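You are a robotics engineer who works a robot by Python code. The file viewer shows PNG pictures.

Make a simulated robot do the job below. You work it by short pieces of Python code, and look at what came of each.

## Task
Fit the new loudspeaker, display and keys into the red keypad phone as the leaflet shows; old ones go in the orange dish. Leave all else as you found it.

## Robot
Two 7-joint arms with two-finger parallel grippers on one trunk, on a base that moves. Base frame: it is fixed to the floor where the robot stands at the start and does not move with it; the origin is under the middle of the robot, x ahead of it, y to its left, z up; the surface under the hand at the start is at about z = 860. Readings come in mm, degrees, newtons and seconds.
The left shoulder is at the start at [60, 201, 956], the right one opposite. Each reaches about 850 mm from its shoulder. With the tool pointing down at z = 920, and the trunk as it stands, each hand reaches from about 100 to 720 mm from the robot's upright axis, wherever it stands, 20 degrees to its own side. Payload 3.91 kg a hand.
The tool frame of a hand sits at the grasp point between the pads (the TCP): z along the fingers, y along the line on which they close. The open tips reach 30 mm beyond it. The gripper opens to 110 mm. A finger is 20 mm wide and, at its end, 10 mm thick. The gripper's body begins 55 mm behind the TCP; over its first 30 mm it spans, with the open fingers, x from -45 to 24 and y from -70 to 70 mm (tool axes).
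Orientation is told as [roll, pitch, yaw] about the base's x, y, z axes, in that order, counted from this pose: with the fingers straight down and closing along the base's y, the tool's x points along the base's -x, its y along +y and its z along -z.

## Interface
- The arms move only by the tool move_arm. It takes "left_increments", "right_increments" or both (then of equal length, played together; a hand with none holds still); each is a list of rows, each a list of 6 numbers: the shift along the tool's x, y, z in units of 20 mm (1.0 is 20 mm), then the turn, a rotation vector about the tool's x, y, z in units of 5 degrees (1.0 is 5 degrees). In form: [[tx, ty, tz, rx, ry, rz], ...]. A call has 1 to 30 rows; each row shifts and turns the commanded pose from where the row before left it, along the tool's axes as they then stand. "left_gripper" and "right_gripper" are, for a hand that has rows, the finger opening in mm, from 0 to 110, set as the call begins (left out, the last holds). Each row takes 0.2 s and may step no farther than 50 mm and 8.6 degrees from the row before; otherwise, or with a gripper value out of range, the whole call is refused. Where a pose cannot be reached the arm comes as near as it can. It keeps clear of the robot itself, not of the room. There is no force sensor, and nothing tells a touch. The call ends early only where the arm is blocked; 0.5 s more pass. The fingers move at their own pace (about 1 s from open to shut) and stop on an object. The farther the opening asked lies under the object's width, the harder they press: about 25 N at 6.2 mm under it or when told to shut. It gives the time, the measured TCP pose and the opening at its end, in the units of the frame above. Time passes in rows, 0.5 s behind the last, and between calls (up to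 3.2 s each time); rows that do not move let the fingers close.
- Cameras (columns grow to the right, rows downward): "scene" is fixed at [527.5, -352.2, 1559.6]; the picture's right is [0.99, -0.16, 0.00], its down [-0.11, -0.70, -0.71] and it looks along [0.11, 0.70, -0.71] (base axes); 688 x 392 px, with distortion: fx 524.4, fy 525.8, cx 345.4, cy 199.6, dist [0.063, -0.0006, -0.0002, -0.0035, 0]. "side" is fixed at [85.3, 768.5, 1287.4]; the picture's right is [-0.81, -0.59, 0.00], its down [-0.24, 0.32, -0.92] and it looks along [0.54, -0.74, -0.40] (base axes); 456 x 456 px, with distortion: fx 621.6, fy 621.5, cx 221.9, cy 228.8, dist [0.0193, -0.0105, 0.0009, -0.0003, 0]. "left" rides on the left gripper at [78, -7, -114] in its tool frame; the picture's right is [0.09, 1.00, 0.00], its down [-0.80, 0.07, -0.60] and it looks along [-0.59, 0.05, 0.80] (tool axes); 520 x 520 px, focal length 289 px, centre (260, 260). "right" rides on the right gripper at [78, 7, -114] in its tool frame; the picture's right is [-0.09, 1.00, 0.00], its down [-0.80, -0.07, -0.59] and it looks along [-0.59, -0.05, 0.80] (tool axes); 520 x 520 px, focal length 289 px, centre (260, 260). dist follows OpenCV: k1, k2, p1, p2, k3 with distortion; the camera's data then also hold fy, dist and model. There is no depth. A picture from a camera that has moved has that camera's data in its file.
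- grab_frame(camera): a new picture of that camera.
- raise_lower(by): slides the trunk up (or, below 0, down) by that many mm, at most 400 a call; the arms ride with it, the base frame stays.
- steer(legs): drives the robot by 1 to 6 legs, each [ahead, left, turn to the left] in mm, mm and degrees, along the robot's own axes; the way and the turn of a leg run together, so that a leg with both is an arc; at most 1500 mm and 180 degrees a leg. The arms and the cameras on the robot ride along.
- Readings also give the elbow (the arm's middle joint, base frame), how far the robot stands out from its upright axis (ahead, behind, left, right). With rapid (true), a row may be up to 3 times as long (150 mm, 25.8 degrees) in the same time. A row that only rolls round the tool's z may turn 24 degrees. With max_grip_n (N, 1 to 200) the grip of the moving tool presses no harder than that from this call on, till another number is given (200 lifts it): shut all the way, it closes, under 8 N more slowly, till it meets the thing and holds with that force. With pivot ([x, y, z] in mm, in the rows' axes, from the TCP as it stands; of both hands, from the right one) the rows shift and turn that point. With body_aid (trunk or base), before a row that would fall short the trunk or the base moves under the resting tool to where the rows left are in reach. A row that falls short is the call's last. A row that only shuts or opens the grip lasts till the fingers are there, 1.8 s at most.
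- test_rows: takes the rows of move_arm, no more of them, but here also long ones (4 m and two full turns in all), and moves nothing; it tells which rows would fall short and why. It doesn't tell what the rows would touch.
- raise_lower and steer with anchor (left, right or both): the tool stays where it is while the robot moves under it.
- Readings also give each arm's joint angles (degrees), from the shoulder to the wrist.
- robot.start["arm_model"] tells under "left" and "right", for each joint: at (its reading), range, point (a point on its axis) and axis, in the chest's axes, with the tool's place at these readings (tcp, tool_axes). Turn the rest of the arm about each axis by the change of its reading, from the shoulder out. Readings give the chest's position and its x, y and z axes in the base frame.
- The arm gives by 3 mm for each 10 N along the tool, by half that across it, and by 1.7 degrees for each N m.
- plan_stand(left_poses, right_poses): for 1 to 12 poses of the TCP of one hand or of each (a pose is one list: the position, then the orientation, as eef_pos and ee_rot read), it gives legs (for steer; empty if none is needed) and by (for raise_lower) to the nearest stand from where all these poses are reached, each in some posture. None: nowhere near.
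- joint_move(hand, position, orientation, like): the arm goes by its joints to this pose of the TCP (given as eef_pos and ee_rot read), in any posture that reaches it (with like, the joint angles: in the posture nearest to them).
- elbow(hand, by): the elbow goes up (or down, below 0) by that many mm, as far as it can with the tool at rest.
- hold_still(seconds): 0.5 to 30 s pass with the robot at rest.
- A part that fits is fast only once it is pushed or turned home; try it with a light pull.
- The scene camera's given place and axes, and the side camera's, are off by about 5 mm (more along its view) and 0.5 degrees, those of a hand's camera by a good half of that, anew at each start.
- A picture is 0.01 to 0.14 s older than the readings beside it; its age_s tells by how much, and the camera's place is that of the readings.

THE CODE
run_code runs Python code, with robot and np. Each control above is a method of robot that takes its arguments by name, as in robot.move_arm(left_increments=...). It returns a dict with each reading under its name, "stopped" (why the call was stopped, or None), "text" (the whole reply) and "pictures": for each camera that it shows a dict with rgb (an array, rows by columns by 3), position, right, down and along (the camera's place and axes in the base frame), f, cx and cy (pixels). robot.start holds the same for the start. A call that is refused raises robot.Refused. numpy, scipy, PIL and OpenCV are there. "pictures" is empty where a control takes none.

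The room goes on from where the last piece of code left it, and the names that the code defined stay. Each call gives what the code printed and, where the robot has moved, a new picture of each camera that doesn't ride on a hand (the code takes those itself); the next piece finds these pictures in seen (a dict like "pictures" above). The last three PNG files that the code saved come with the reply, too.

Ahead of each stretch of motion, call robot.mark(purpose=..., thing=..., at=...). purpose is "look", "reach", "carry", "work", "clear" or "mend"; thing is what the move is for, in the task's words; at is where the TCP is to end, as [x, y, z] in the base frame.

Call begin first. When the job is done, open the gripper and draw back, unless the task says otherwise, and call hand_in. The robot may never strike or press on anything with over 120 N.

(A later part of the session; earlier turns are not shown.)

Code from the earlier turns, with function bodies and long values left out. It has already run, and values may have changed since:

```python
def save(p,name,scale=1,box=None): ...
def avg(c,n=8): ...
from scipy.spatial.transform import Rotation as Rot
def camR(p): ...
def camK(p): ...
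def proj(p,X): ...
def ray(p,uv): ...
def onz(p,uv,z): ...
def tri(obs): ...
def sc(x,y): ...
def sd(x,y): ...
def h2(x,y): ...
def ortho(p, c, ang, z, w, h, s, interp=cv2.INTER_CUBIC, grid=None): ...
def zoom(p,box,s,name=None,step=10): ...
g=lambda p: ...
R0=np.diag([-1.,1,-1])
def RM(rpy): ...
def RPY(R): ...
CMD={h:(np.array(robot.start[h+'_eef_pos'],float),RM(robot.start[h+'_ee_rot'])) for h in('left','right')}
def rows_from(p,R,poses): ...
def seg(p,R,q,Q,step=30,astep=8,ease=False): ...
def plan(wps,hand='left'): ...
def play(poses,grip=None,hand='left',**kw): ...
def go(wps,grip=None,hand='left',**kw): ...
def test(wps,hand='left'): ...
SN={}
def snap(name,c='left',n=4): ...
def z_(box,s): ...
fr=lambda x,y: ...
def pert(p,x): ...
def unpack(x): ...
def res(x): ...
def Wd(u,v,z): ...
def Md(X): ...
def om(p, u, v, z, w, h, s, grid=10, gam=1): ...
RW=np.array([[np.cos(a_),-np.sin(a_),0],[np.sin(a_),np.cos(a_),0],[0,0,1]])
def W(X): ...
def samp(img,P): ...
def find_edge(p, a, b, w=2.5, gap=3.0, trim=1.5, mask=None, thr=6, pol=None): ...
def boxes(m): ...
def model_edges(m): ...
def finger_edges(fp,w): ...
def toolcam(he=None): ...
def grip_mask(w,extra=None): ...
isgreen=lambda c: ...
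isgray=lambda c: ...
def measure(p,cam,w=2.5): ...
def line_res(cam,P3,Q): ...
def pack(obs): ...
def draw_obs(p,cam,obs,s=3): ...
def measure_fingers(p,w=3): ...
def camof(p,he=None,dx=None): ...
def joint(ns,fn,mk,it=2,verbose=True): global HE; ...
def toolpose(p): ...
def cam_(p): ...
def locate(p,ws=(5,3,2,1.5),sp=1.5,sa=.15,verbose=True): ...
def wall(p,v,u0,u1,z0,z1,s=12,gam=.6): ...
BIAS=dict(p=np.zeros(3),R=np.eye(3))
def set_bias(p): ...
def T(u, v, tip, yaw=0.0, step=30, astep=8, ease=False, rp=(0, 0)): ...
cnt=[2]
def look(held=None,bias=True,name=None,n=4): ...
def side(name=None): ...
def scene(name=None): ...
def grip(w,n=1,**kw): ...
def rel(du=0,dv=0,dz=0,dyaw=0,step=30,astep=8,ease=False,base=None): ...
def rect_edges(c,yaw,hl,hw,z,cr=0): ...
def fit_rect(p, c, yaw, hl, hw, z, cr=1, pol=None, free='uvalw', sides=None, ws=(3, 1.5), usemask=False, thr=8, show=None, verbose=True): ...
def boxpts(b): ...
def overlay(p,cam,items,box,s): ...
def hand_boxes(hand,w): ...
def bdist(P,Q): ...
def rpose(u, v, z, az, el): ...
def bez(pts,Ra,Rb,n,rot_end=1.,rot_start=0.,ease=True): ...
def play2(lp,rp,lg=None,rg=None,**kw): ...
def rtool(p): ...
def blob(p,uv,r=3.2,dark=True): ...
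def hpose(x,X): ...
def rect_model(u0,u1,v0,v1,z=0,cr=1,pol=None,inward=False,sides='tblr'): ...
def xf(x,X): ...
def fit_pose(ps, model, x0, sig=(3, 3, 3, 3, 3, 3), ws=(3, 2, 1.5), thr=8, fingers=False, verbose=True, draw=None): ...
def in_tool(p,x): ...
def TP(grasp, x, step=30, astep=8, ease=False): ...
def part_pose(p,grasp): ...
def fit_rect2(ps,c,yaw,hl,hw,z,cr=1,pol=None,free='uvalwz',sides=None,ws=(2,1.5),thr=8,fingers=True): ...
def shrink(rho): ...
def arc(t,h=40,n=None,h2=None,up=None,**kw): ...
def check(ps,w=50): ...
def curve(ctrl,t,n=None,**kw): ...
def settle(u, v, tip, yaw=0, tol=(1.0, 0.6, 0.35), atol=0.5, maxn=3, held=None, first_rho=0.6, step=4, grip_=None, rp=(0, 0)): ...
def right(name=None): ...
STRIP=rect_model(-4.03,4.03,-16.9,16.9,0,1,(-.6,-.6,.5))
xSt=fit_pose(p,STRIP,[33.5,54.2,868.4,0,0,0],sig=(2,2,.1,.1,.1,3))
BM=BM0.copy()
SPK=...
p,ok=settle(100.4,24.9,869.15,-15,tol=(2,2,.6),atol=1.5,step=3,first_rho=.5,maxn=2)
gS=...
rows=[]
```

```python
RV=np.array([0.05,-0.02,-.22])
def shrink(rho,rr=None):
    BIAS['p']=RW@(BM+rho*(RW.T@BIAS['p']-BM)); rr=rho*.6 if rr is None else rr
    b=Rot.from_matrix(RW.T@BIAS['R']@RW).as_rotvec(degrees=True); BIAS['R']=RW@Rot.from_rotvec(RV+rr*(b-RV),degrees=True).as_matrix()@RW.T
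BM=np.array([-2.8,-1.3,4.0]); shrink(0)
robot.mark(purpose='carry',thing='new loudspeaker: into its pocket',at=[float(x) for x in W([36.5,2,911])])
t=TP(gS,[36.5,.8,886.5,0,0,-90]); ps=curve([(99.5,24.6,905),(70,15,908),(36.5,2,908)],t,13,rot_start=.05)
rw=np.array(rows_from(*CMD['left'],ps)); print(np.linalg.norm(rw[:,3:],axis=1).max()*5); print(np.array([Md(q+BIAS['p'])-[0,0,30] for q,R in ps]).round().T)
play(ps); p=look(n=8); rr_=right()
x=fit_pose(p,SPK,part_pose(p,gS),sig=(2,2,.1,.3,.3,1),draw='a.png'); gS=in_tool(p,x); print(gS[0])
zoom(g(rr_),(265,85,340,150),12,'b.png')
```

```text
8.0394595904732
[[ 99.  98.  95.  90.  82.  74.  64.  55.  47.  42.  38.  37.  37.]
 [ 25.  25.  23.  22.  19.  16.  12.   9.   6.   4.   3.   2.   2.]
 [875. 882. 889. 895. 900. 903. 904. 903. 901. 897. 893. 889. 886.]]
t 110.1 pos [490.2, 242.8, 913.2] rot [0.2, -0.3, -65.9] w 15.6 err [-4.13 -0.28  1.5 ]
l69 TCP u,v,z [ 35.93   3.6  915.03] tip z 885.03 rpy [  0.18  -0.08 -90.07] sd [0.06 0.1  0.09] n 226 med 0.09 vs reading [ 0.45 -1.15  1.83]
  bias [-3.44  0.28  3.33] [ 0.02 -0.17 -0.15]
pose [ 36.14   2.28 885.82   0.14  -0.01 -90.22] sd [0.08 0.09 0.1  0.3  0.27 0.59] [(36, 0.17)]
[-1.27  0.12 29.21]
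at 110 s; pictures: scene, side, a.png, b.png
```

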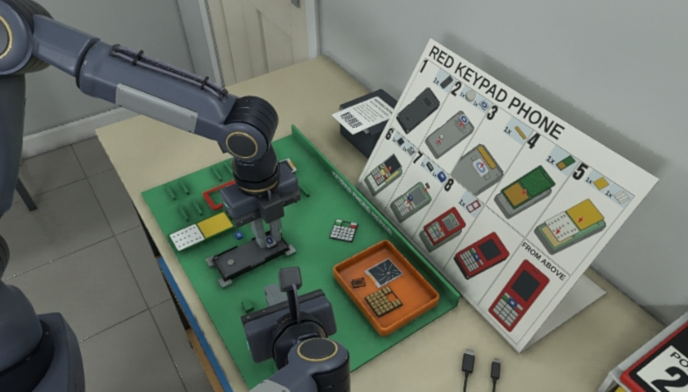

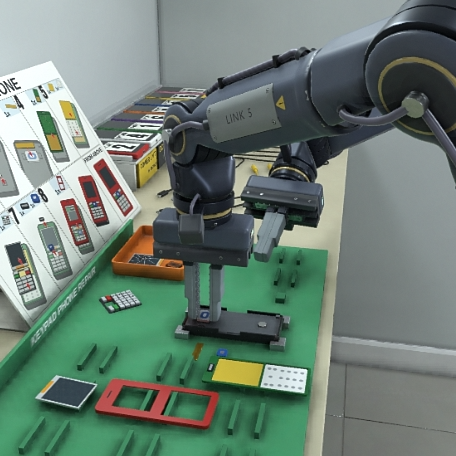

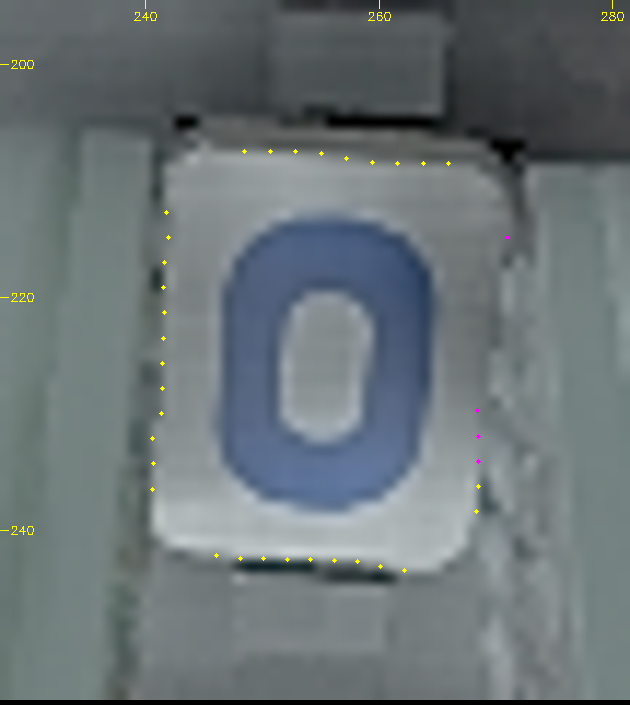

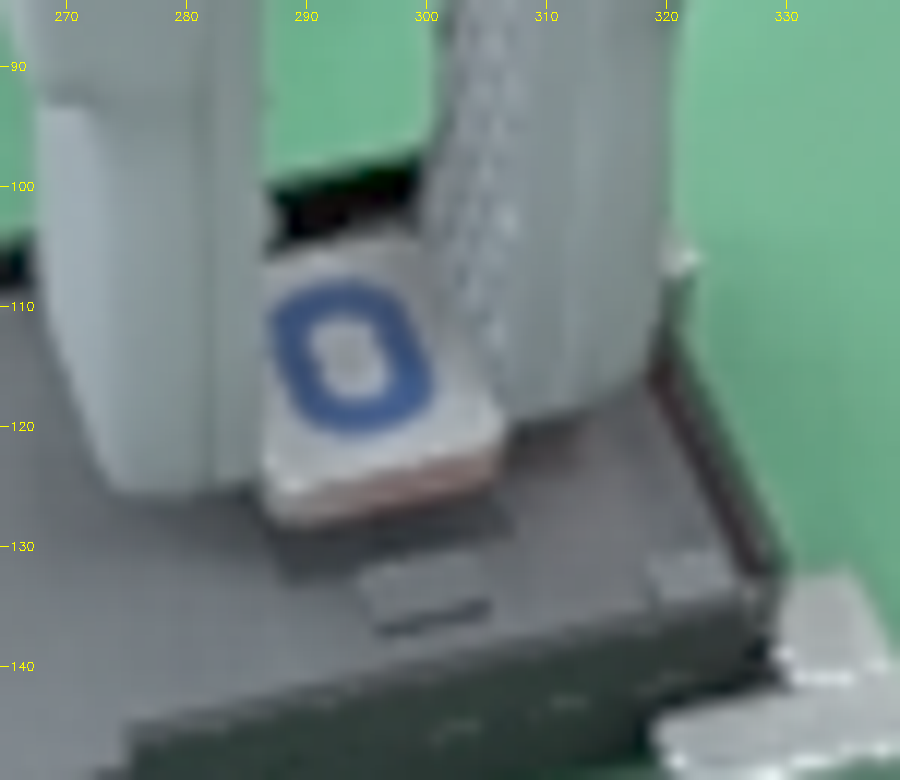

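```python
print(SPK)
p=look(); print(part_pose(p,gS))
q=right()
save(g(p),'a.png',1.6)
save(g(q),'b.png',1.6)
save(om(p,36.5,0,880,70,60,12,gam=.6),'c.png')
```

```text
[(array([11.02, -5.53,  0.  ]), array([11.02,  5.53,  0.  ]), array([1, 0, 0]), (-0.7, -0.1, -0.6)), (array([-11.02,  -5.53,   0.  ]), array([-11.02,   5.53,   0.  ]), array([-1,  0,  0]), (-0.7, -0.1, -0.6)), (array([-8.52,  8.03,  0.  ]), array([8.52, 8.03, 0.  ]), array([0, 1, 0]), (-0.7, -0.1, -0.6)), (array([-8.52, -8.03,  0.  ]), array([ 8.52, -8.03,  0.  ]), array([ 0, -1,  0]), (-0.7, -0.1, -0.6))]
l70 TCP u,v,z [ 35.93   3.6  915.03] tip z 885.03 rpy [  0.18  -0.08 -90.07] sd [0.06 0.1  0.09] n 226 med 0.09 vs reading [ 0.45 -1.15  1.83]
  bias [-3.44  0.28  3.33] [ 0.02 -0.17 -0.14]
[ 36.14   2.28 885.83   0.14  -0.01 -90.22]
at 110 s; pictures: a.png, b.png, c.png
```

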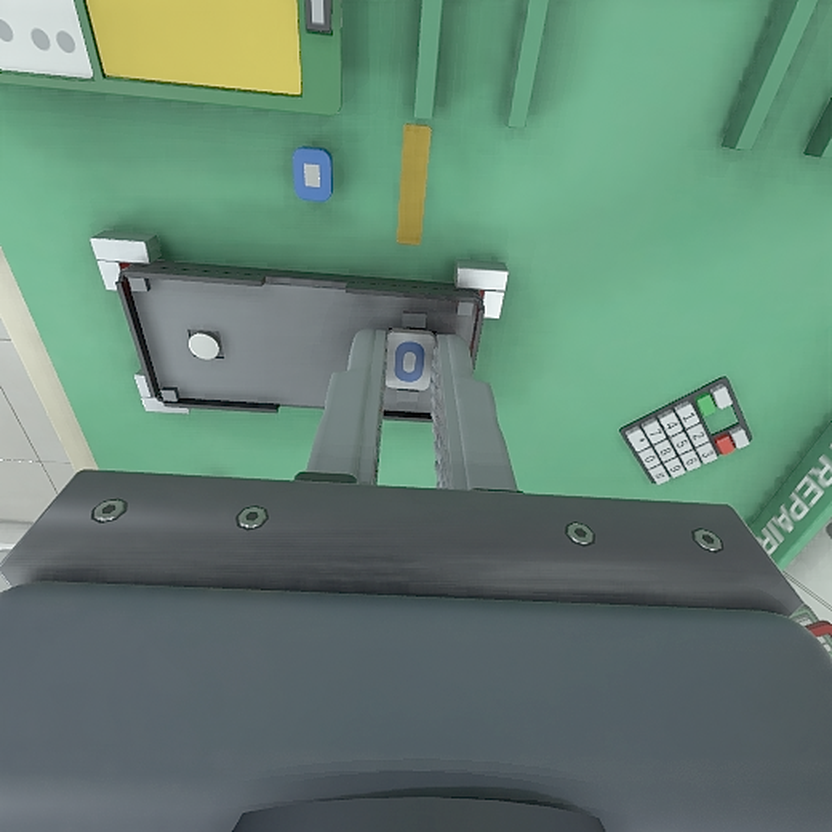

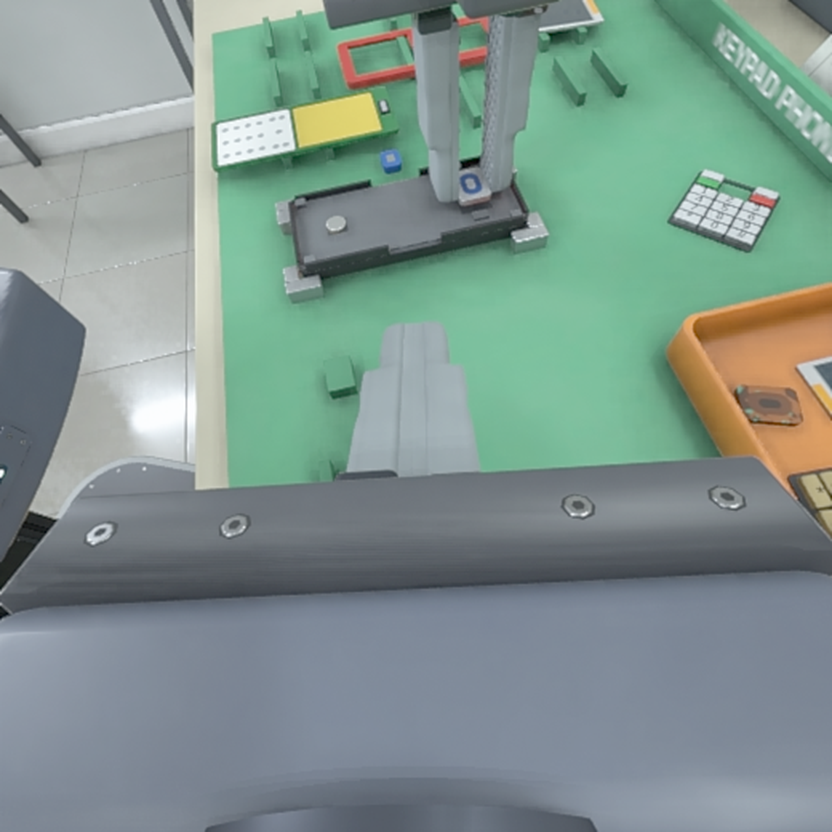

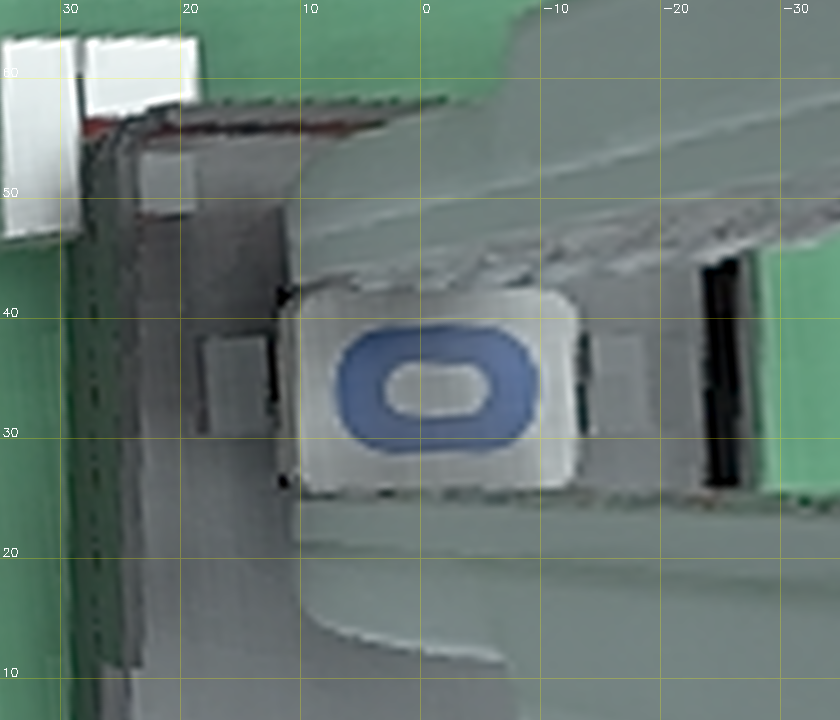

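```python
robot.mark(purpose='carry',thing='new loudspeaker',at=W([36.3,2.1,911]).tolist())
shrink(.85)
go([TP(gS,[36.5,.8,883.4,0,0,-90],step=2)])
p=look(); print(part_pose(p,gS))
x=fit_pose(p,SPK,part_pose(p,gS),sig=(1,1,.2,.5,.5,2),fingers=True)
q=right()
save(np.hstack([zoom(g(p),(225,185,290,260),9),]),'a.png')
save(zoom(g(q),(265,90,335,150),11),'b.png')
```

```text
t 110.7 pos [492.4, 242.2, 909.8] rot [0.2, -0.1, -65.8] w 15.6 err [-2.74  0.14  0.63]
l71 TCP u,v,z [ 36.6    2.31 912.86] tip z 882.86 rpy [  0.22  -0.12 -89.96] sd [0.06 0.09 0.1 ] n 219 med 0.09 vs reading [-0.64 -0.99  3.06]
  bias [-3.09  0.25  3.68] [-0.02 -0.28 -0.29]
[ 36.84   0.97 883.65   0.18  -0.06 -90.11]
pose [ 36.84   0.97 883.65   0.17  -0.06 -89.93] sd [1.   0.13 0.2  0.5  0.4  1.13] [(18, 0.11)]
at 111 s; pictures: scene, side, a.png, b.png
```

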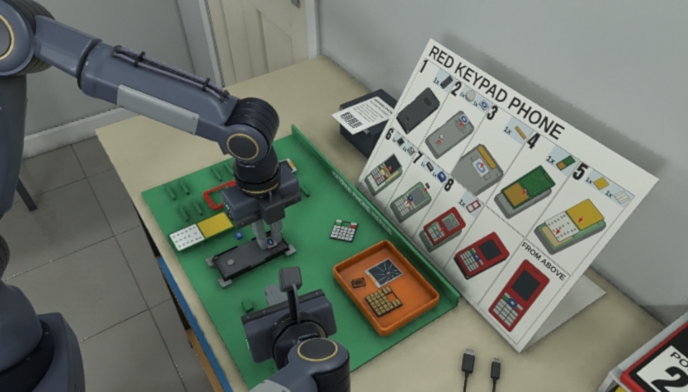

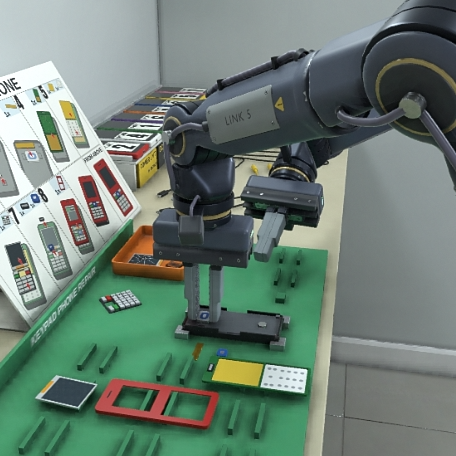

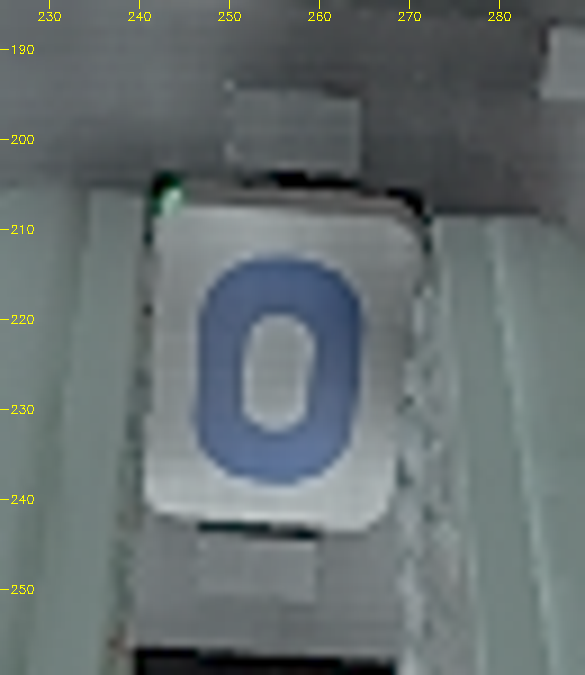

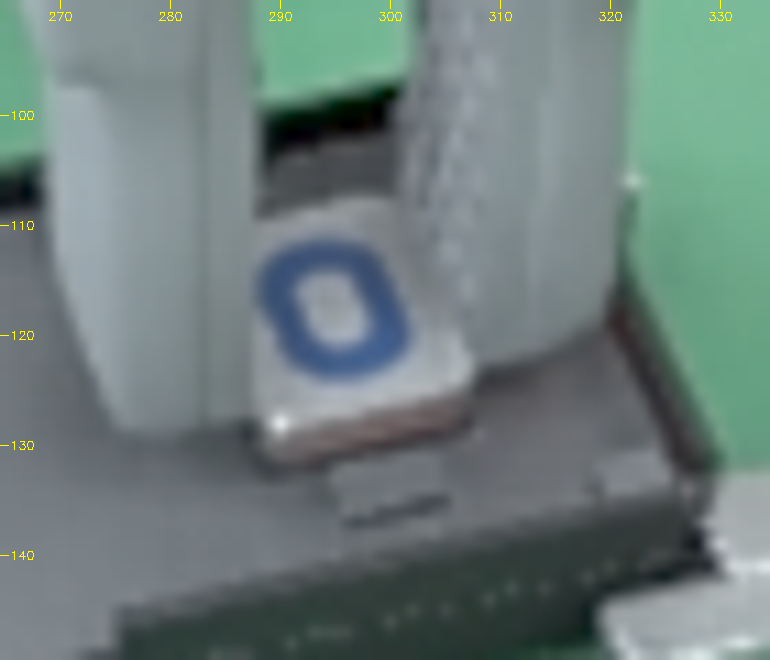

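```python
shrink(.9)
go([TP(gS,[36.5,.8,881.1,0,0,-90],step=1.4)])
p=look(bias=False); print(part_pose(p,gS))
x=fit_pose(p,SPK,part_pose(p,gS),sig=(1,1,.2,.5,.5,2),fingers=True)
q=right()
save(np.hstack([zoom(g(p),(225,185,290,260),9),]),'a.png')
save(zoom(g(q),(265,90,335,150),11),'b.png')
```

```text
t 111.4 pos [492.1, 240.5, 907.8] rot [0.2, -0.1, -65.8] w 15.6 err [-2.81 -1.41  1.21]
l72 TCP u,v,z [ 36.26   1.51 909.99] tip z 879.99 rpy [  0.29  -0.13 -89.93] sd [0.06 0.09 0.09] n 219 med 0.09 vs reading [-0.03 -0.37  2.19]
[ 36.52   0.16 880.79   0.25  -0.07 -90.09]
pose [ 36.52  -0.02 880.82   0.25  -0.32 -90.02] sd [1.   0.13 0.2  0.5  0.41 1.18] [(18, 0.15)]
at 111 s; pictures: scene, side, a.png, b.png
```

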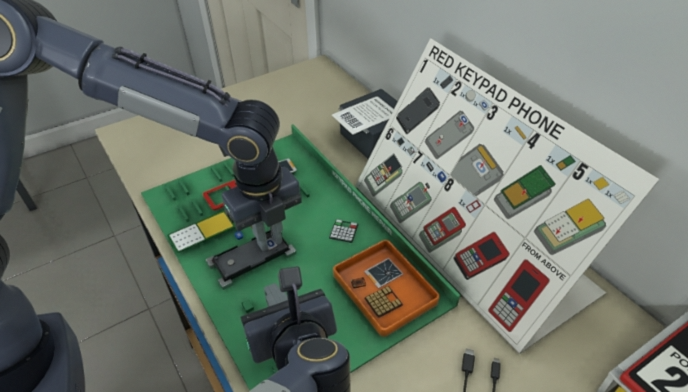

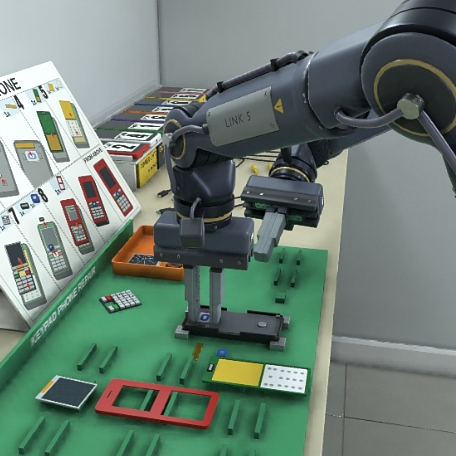

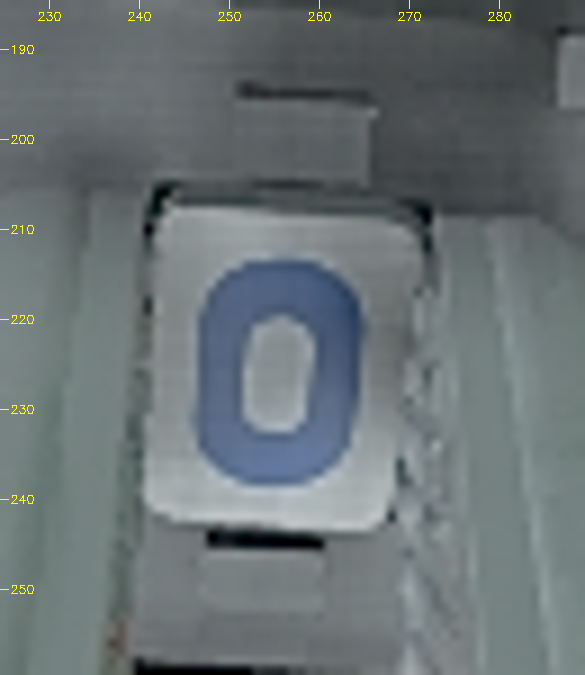

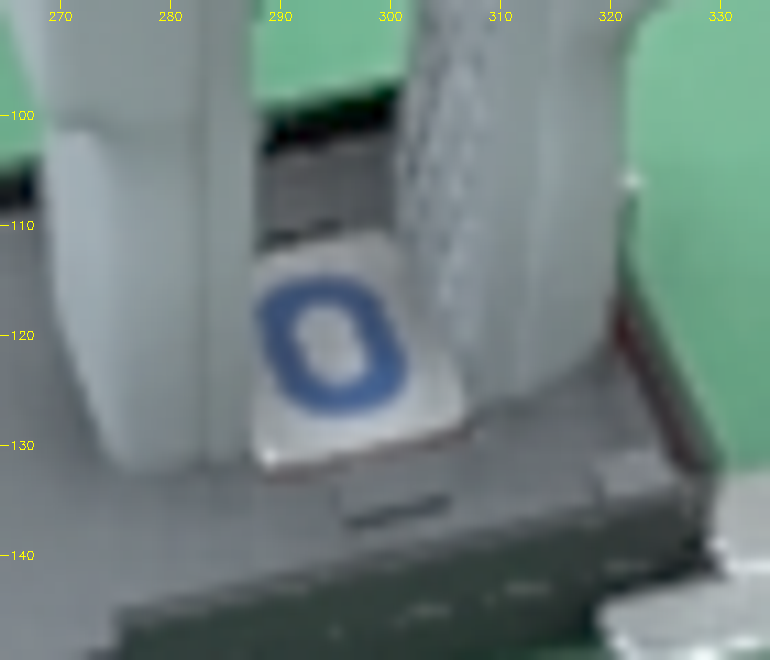

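```python
x=fit_pose([p,q],SPK,part_pose(p,gS),sig=(1,1,1,1,1,2),fingers=True,draw='a.png')
for nm in ['l71']:
    pp=SN[nm]; qq=SN['r_71']; fit_pose([pp,qq],SPK,part_pose(pp,gS),sig=(1,1,1,1,1,2),fingers=True)
save(np.hstack([om(SN['l71'],36.5,0,880.8,50,36,10,gam=.6),om(p,36.5,0,880.8,50,36,10,gam=.6)]),'b.png')
save(np.hstack([om(SN['r_71'],36.5,0,880.8,50,36,10,gam=.6),om(q,36.5,0,880.8,50,36,10,gam=.6)]),'c.png')
print([k for k in SN])
```

```text
pose [ 36.23   0.43 881.64   0.27   0.24 -89.93] sd [0.27 0.08 0.12 0.89 0.47 1.12] [(18, 0.14), (16, 0.17)]
pose [ 36.8    1.16 883.97   0.18   0.58 -89.88] sd [0.27 0.08 0.12 0.9  0.49 1.13] [(18, 0.18), (16, 0.17)]
['l0', 'r0', 'l1', 's1', 'd1', 'l2', 's2', 'd2', 's', 'd', 'l3', 'd3', 'l4', 'l5', 'l6', 'd6', 's6', 'l7', 'l8', 'l9', 'l10', 'l11', 'l12', 'l13', 'l14', 'd14', 's14', 'l15', 'r1', 'l16', 'r2', 'd16', 'l17', 'r3', 'l18', 'd18', 'r4', 'l19', 'd19', 'r5', 'l20', 'd20', 'r6', 's20', 'l21', 'd21', 'r7', 'l22', 'l23', 'l24', 'l25', 'd25', 'l26', 'd26', 'r8', 'l27', 'l28', 'l29', 'l30', 'd30', 'r9', 'dish1', 'r10', 'l31', 'l32', 'l33', 'l34', 'l35', 'd35', 'r_35', 's35', 'dish2', 'r_noDisp', 'l36', 'l37', 'l38', 'l39', 'l40', 'r_40', 'l41', 'l42', 'r_42', 'l43', 'r_43', 'l44', 'l45', 'l46', 'r_46', 'd46', 'l47', 'r_open', 'd47', 'l48', 's48', 'l49', 'l50', 'r_50', 'l51', 'l52', 'r_52', 'l53', 'l54', 'r_54', 'l55', 'l56', 'l57', 'r_57', 'l58', 'l59', 'l60', 'r_60', 'dish3', 'r_empty', 'l61', 'r_61', 's61', 'd61', 'l62', 'l63', 'l64', 'l65', 'l66', 'l67', 'l68', 'l69', 'r_69', 'l70', 'r_70', 'l71', 'r_71', 'l72', 'r_72']
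at 111 s; pictures: a.png, b.png, c.png
```

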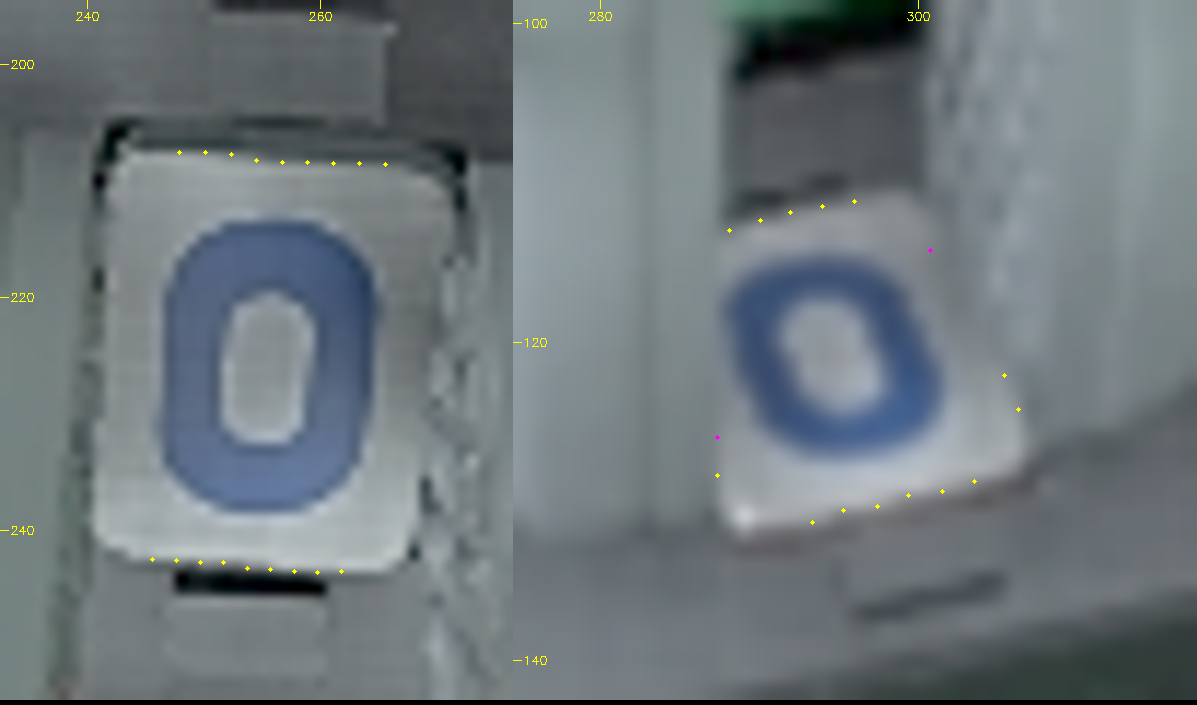

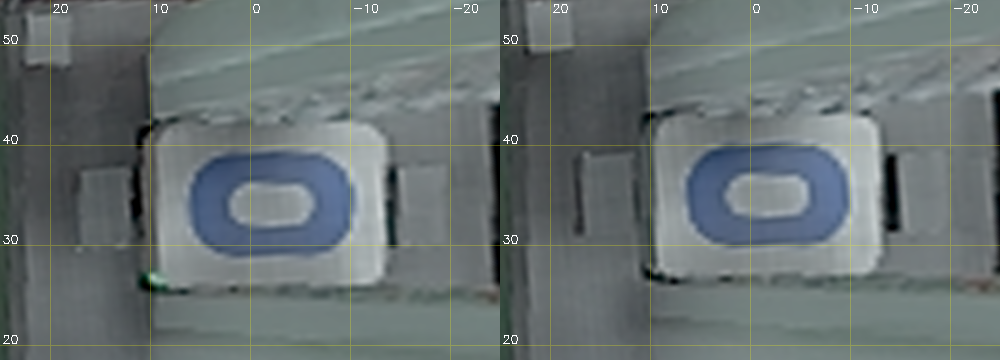

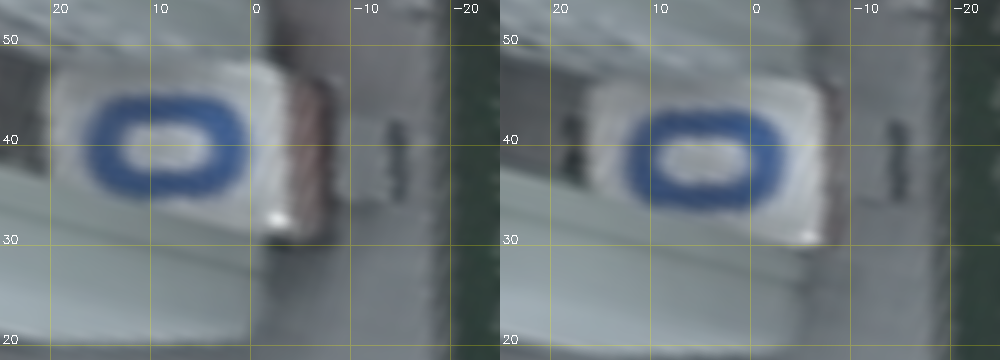

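```python
robot.mark(purpose='clear',thing='new loudspeaker',at=W([36.3,1.5,922]).tolist())
a=CMD['left']; play([a,a,(a[0]+[0,0,5],a[1]),(a[0]+[0,0,13],a[1])],grip=19.5)
p=look(bias=False); q=right()
x=fit_pose([p,q],SPK,[36.4,.6,881.5,0,0,-90],sig=(1,1,1,2,2,2),fingers=True,draw='a.png')
print(xSt)
xs=fit_pose([p,q],STRIP,xSt,sig=(2,2,.3,.5,.5,3),fingers=True,draw='b.png')
save(om(cam_(p),36.5,25,881,110,50,9,gam=.6),'c.png')
```

```text
t 113.1 pos [493.0, 241.0, 920.5] rot [-0.3, 0.1, -65.8] w 19.4 err [-1.91 -0.91  0.91]
l73 TCP u,v,z [ 36.77   1.25 922.36] tip z 892.36 rpy [ -0.21   0.18 -89.95] sd [0.07 0.1  0.1 ] n 221 med 0.09 vs reading [-0.54 -0.71  1.86]
pose [ 36.13   0.7  881.56   0.84   0.68 -89.75] sd [0.06 0.07 0.1  1.24 0.5  0.58] [(37, 0.17), (23, 0.08)]
[ 33.17  53.89 868.38   0.     0.    -0.39]
pose [ 33.19  53.97 868.27   0.13   0.01  -0.4 ] sd [0.04 0.09 0.28 0.49 0.5  0.25] [(77, 0.2), (1, 1.3)]
at 113 s; pictures: scene, side, a.png, b.png, c.png
```

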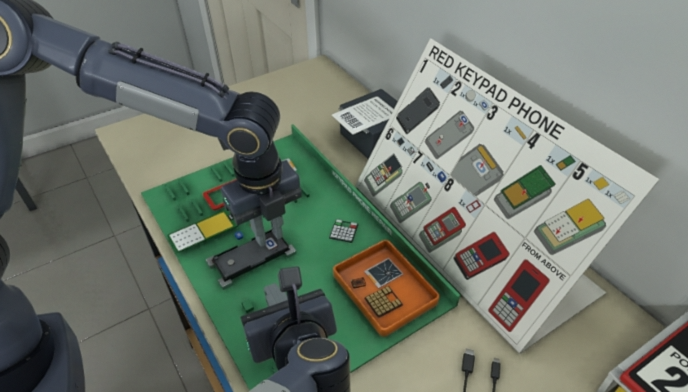

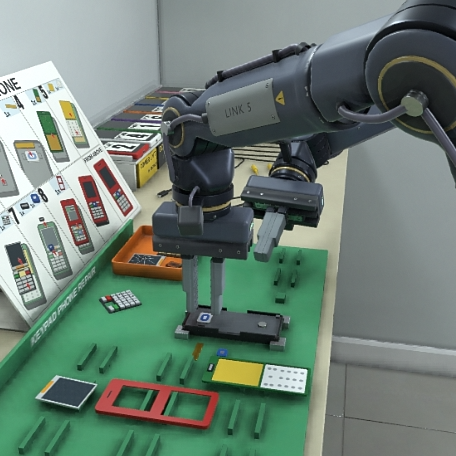

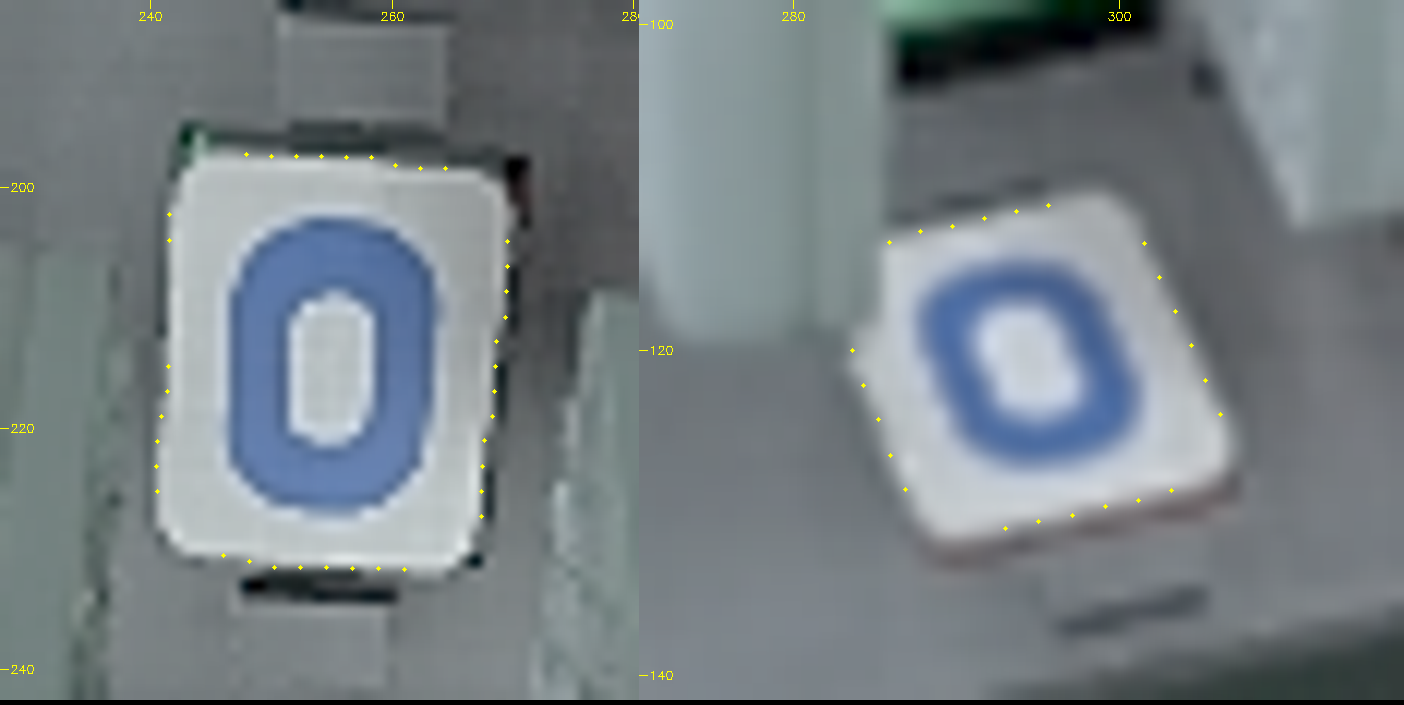

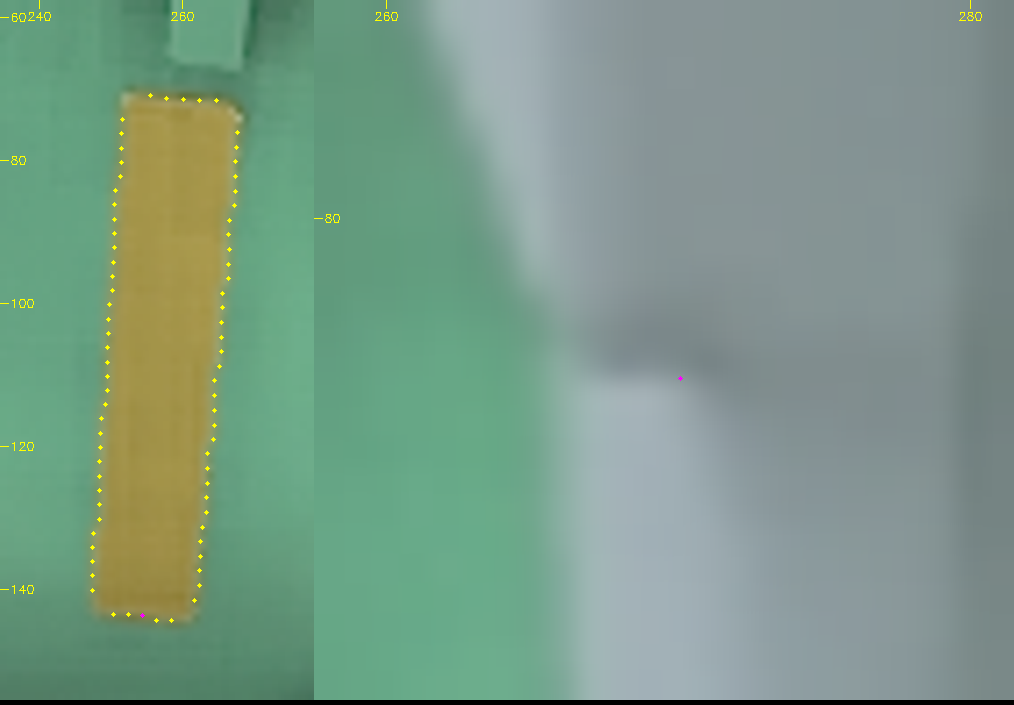

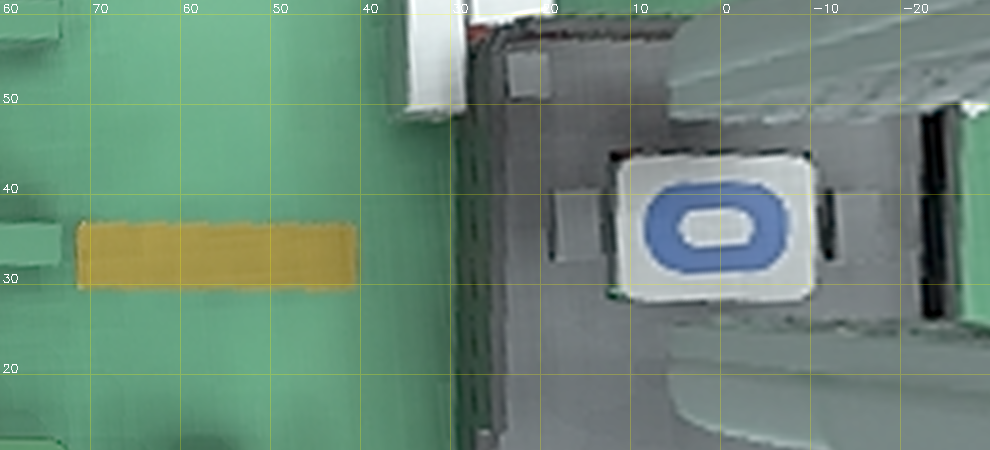

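```python
robot.mark(purpose='reach',thing='gold strip',at=W([33.2,53.95,897.5]).tolist())
set_bias(p); shrink(.3)
ps=curve([(35.5,25,897),(33.2,54,897),(33.2,54,885)],T(33.2,53.95,871.5,-90.4),7)
print([np.round(Md(a+BIAS['p'])-[0,0,30],1) for a,b in ps])
play(ps,grip=13)
p=look()
xs=fit_pose([p],STRIP,xs,sig=(2,2,.1,.2,.2,3),fingers=True)
save(g(p),'a.png',1.6)
```

```text
bias [-2.65 -0.76  2.77] [ 0.26  0.1  -0.37]
[array([ 36.2,   9.3, 894.3]), array([ 35.4,  23. , 895.2]), array([ 34.4,  37.5, 893.9]), array([ 33.7,  47.9, 889.6]), array([ 33.3,  52.8, 882.9]), array([ 33.2,  53.9, 876.1]), array([ 33.2,  54. , 871.5])]
t 114.9 pos [467.8, 286.7, 899.9] rot [-0.2, -0.2, -65.8] w 13.6 err [-2.4  -2.3   2.03]
l74 TCP u,v,z [ 32.95  54.23 902.05] tip z 872.05 rpy [ -0.14  -0.06 -90.  ] sd [0.04 0.06 0.06] n 294 med 0.14 vs reading [0.12 0.27 2.15]
  bias [-3.   -0.86  4.18] [0.03 0.14 0.16]
pose [ 33.18  53.99 868.27   0.14   0.01  -0.27] sd [0.05 0.19 0.1  0.2  0.2  0.3 ] [(54, 0.16)]
at 115 s; pictures: scene, side, a.png
```

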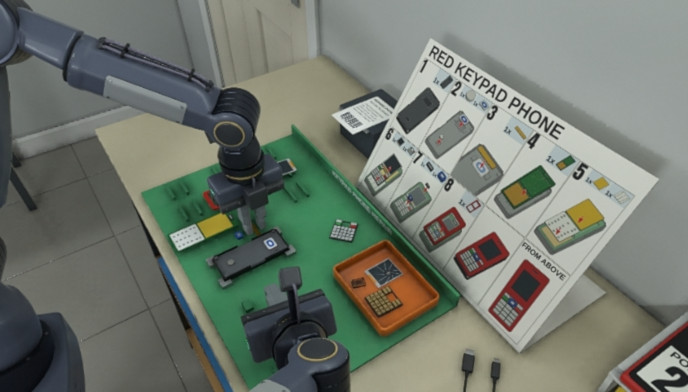

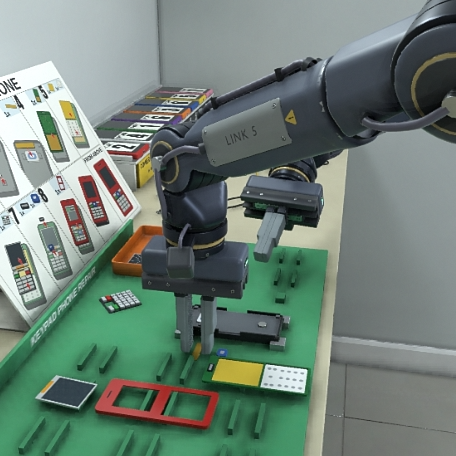

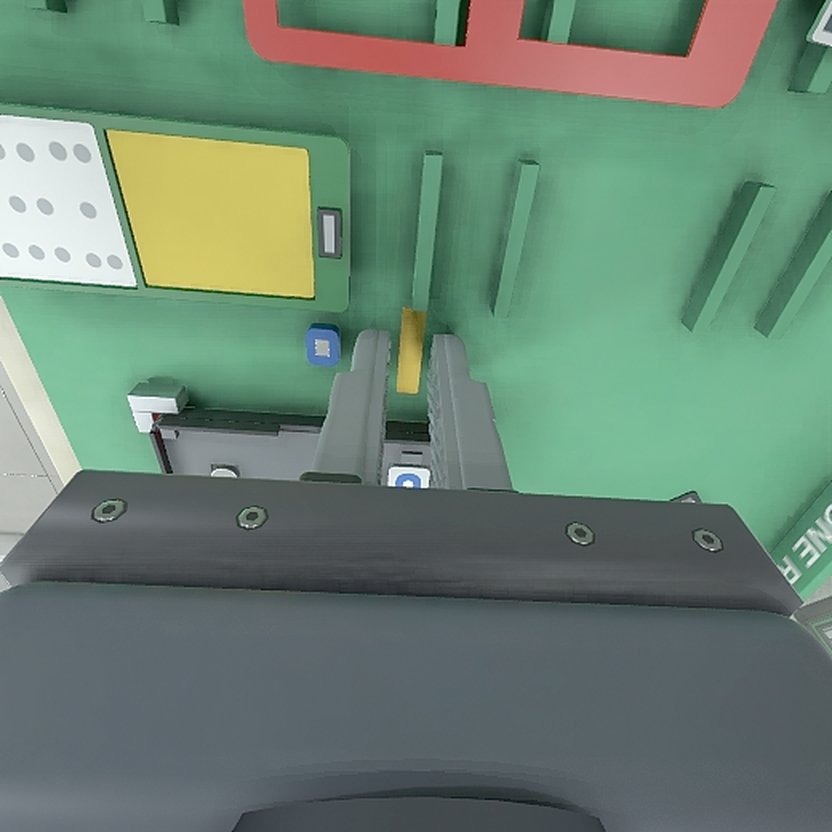

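```python
shrink(.8)
go([T(33.18,54,866.9,-90.3,step=2.6)])
p=look(bias=False)
xs=fit_pose([p],STRIP,xs,sig=(2,2,.1,.2,.2,3),fingers=True)
save(zoom(g(p),(220,170,300,270),8),'a.png')
```

```text
t 115.8 pos [467.4, 287.9, 895.4] rot [-0.1, -0.1, -66.4] w 13.5 err [-3.02 -1.05  2.64]
l75 TCP u,v,z [ 33.1   54.32 897.74] tip z 867.74 rpy [ -0.05  -0.16 -90.51] sd [0.04 0.06 0.06] n 275 med 0.16 vs reading [ 0.14 -0.9   2.34]
pose [ 33.2   53.93 868.27   0.15   0.    -0.07] sd [0.04 0.16 0.1  0.2  0.2  0.3 ] [(54, 0.16)]
at 116 s; pictures: scene, side, a.png
```

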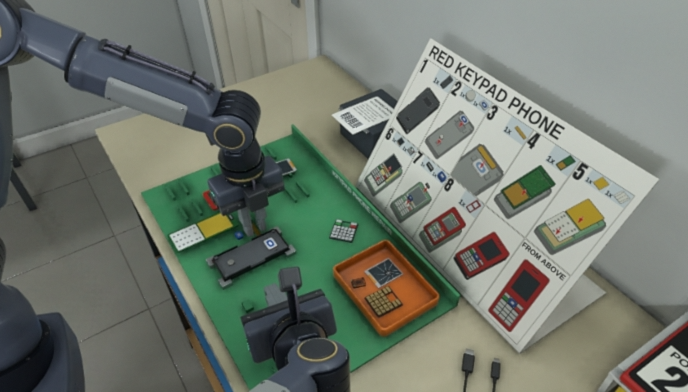

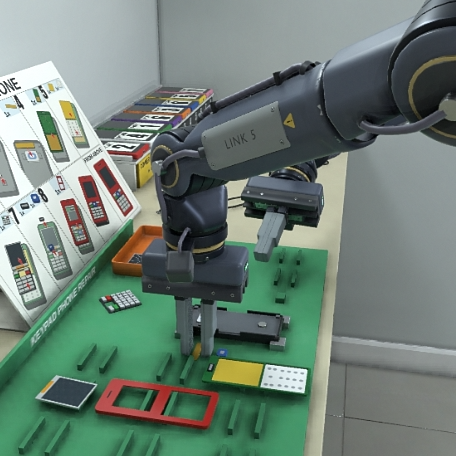

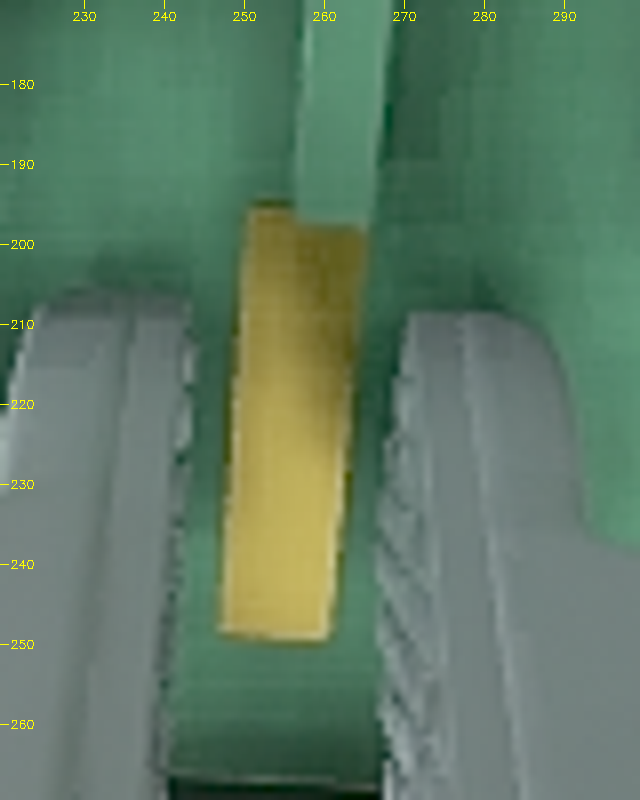

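```python
r=grip(0,max_grip_n=12)
p=look(bias=False)
xs=fit_pose([p],STRIP,xs,sig=(2,2,.1,.2,.2,3),fingers=True)
gSt=in_tool(p,xs); print(gSt)
save(zoom(g(p),(220,170,300,270),8),'a.png')
```

```text
t 116.5 pos [467.7, 287.4, 895.4] rot [0.1, 0.2, -66.5] w 7.4 err [-2.72 -1.55  2.64]
l76 TCP u,v,z [ 33.2   53.7  897.75] tip z 867.75 rpy [  0.04   0.26 -90.66] sd [0.04 0.06 0.06] n 275 med 0.14 vs reading [ 0.17 -0.93  2.35]
pose [ 33.42  54.1  868.26   0.16   0.01   0.19] sd [0.7  0.17 0.1  0.2  0.2  2.64] [(9, 0.11)]
(array([ 0.27,  0.2 , 29.49]), array([[ 0.01,  1.  ,  0.  ],
       [ 1.  , -0.01,  0.  ],
       [ 0.  ,  0.  , -1.  ]]))
at 117 s; pictures: scene, side, a.png
```

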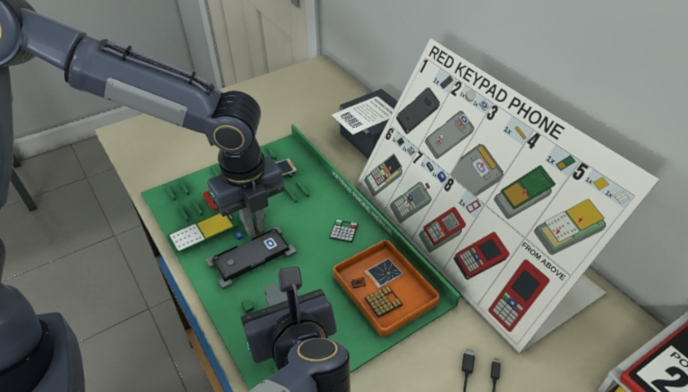

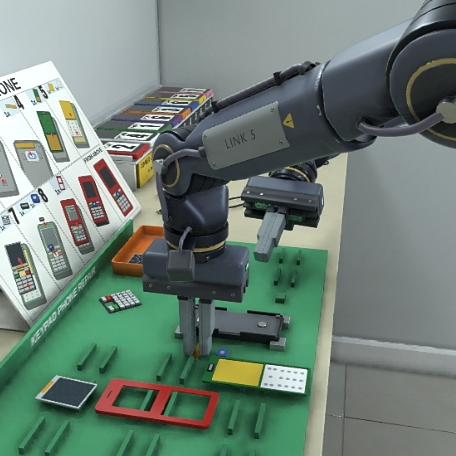

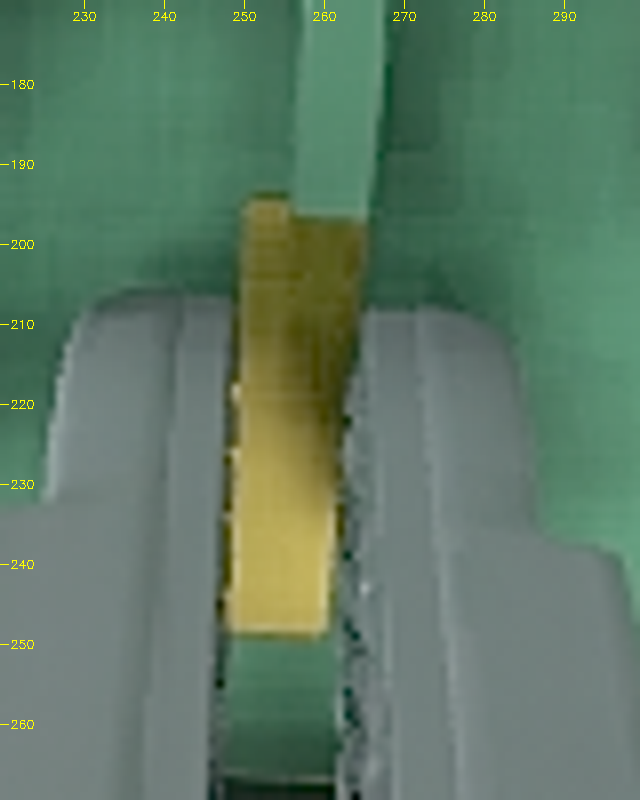

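```python
gSt=(np.array([.2,0.05,29.47]),np.array([[0,1,0],[1,0,0],[0,0,-1.]]))
robot.mark(purpose='carry',thing='gold strip',at=W([36.45,.5,911.6]).tolist())
BIAS['p']=RW@BM; shrink(0.)
ps=curve([(33.2,53.3,885),(33.2,53,903),(36.4,.5,903),(36.4,.5,893)],TP(gSt,[36.45,.65,885.3,0,0,-0.]),10)
print([np.round(Md(a+BIAS['p'])-[0,0,30],1) for a,b in ps])
```

```text
[array([ 33.3,  53.5, 871.6]), array([ 33.3,  52.3, 878.8]), array([ 33.6,  48.1, 886.8]), array([ 34.1,  39.2, 893.4]), array([ 34.8,  26.8, 896.9]), array([ 35.6,  14.4, 896.9]), array([ 36.1,   5.7, 894.3]), array([ 36.3,   1.6, 890.5]), array([ 36.4,   0.5, 887. ]), array([ 36.4,   0.4, 884.8])]
at 117 s; pictures: none, as the robot has not moved
```

```python
play(ps)
p=look(); q=right(); x0=part_pose(p,gSt); print(x0)
x=fit_pose([p,q],STRIP,x0,sig=(.5,1,.5,1,1,1),fingers=True,draw='a.png')
save(np.hstack([om(cam_(p),36.5,0,881.4,56,36,11,gam=.6),om(cam_(SN['l73']),36.5,0,881.4,56,36,11,gam=.6)]),'b.png')
save(om(cam_(SN['l48']),36.5,0,882.2,56,36,14,gam=.6),'c.png')
```

```text
t 118.8 pos [493.1, 239.9, 913.1] rot [0.0, 0.2, -65.9] w 7.4 err [-1.71 -1.67  2.33]
l77 TCP u,v,z [ 36.2    0.22 915.  ] tip z 885.00 rpy [ -0.01   0.36 -90.09] sd [0.06 0.1  0.1 ] n 212 med 0.11 vs reading [-0.75 -0.7   1.9 ]
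  bias [-3.   -1.53  4.23] [ 0.41 -0.01 -0.31]
[ 36.25   0.61 885.54   0.36   0.01  -0.09]
pose [ 36.16   0.55 885.17   0.14   0.07  -0.21] sd [0.14 0.14 0.22 0.63 0.98 0.51] [(12, 0.17), (14, 0.14)]
at 119 s; pictures: scene, side, a.png, b.png, c.png
```

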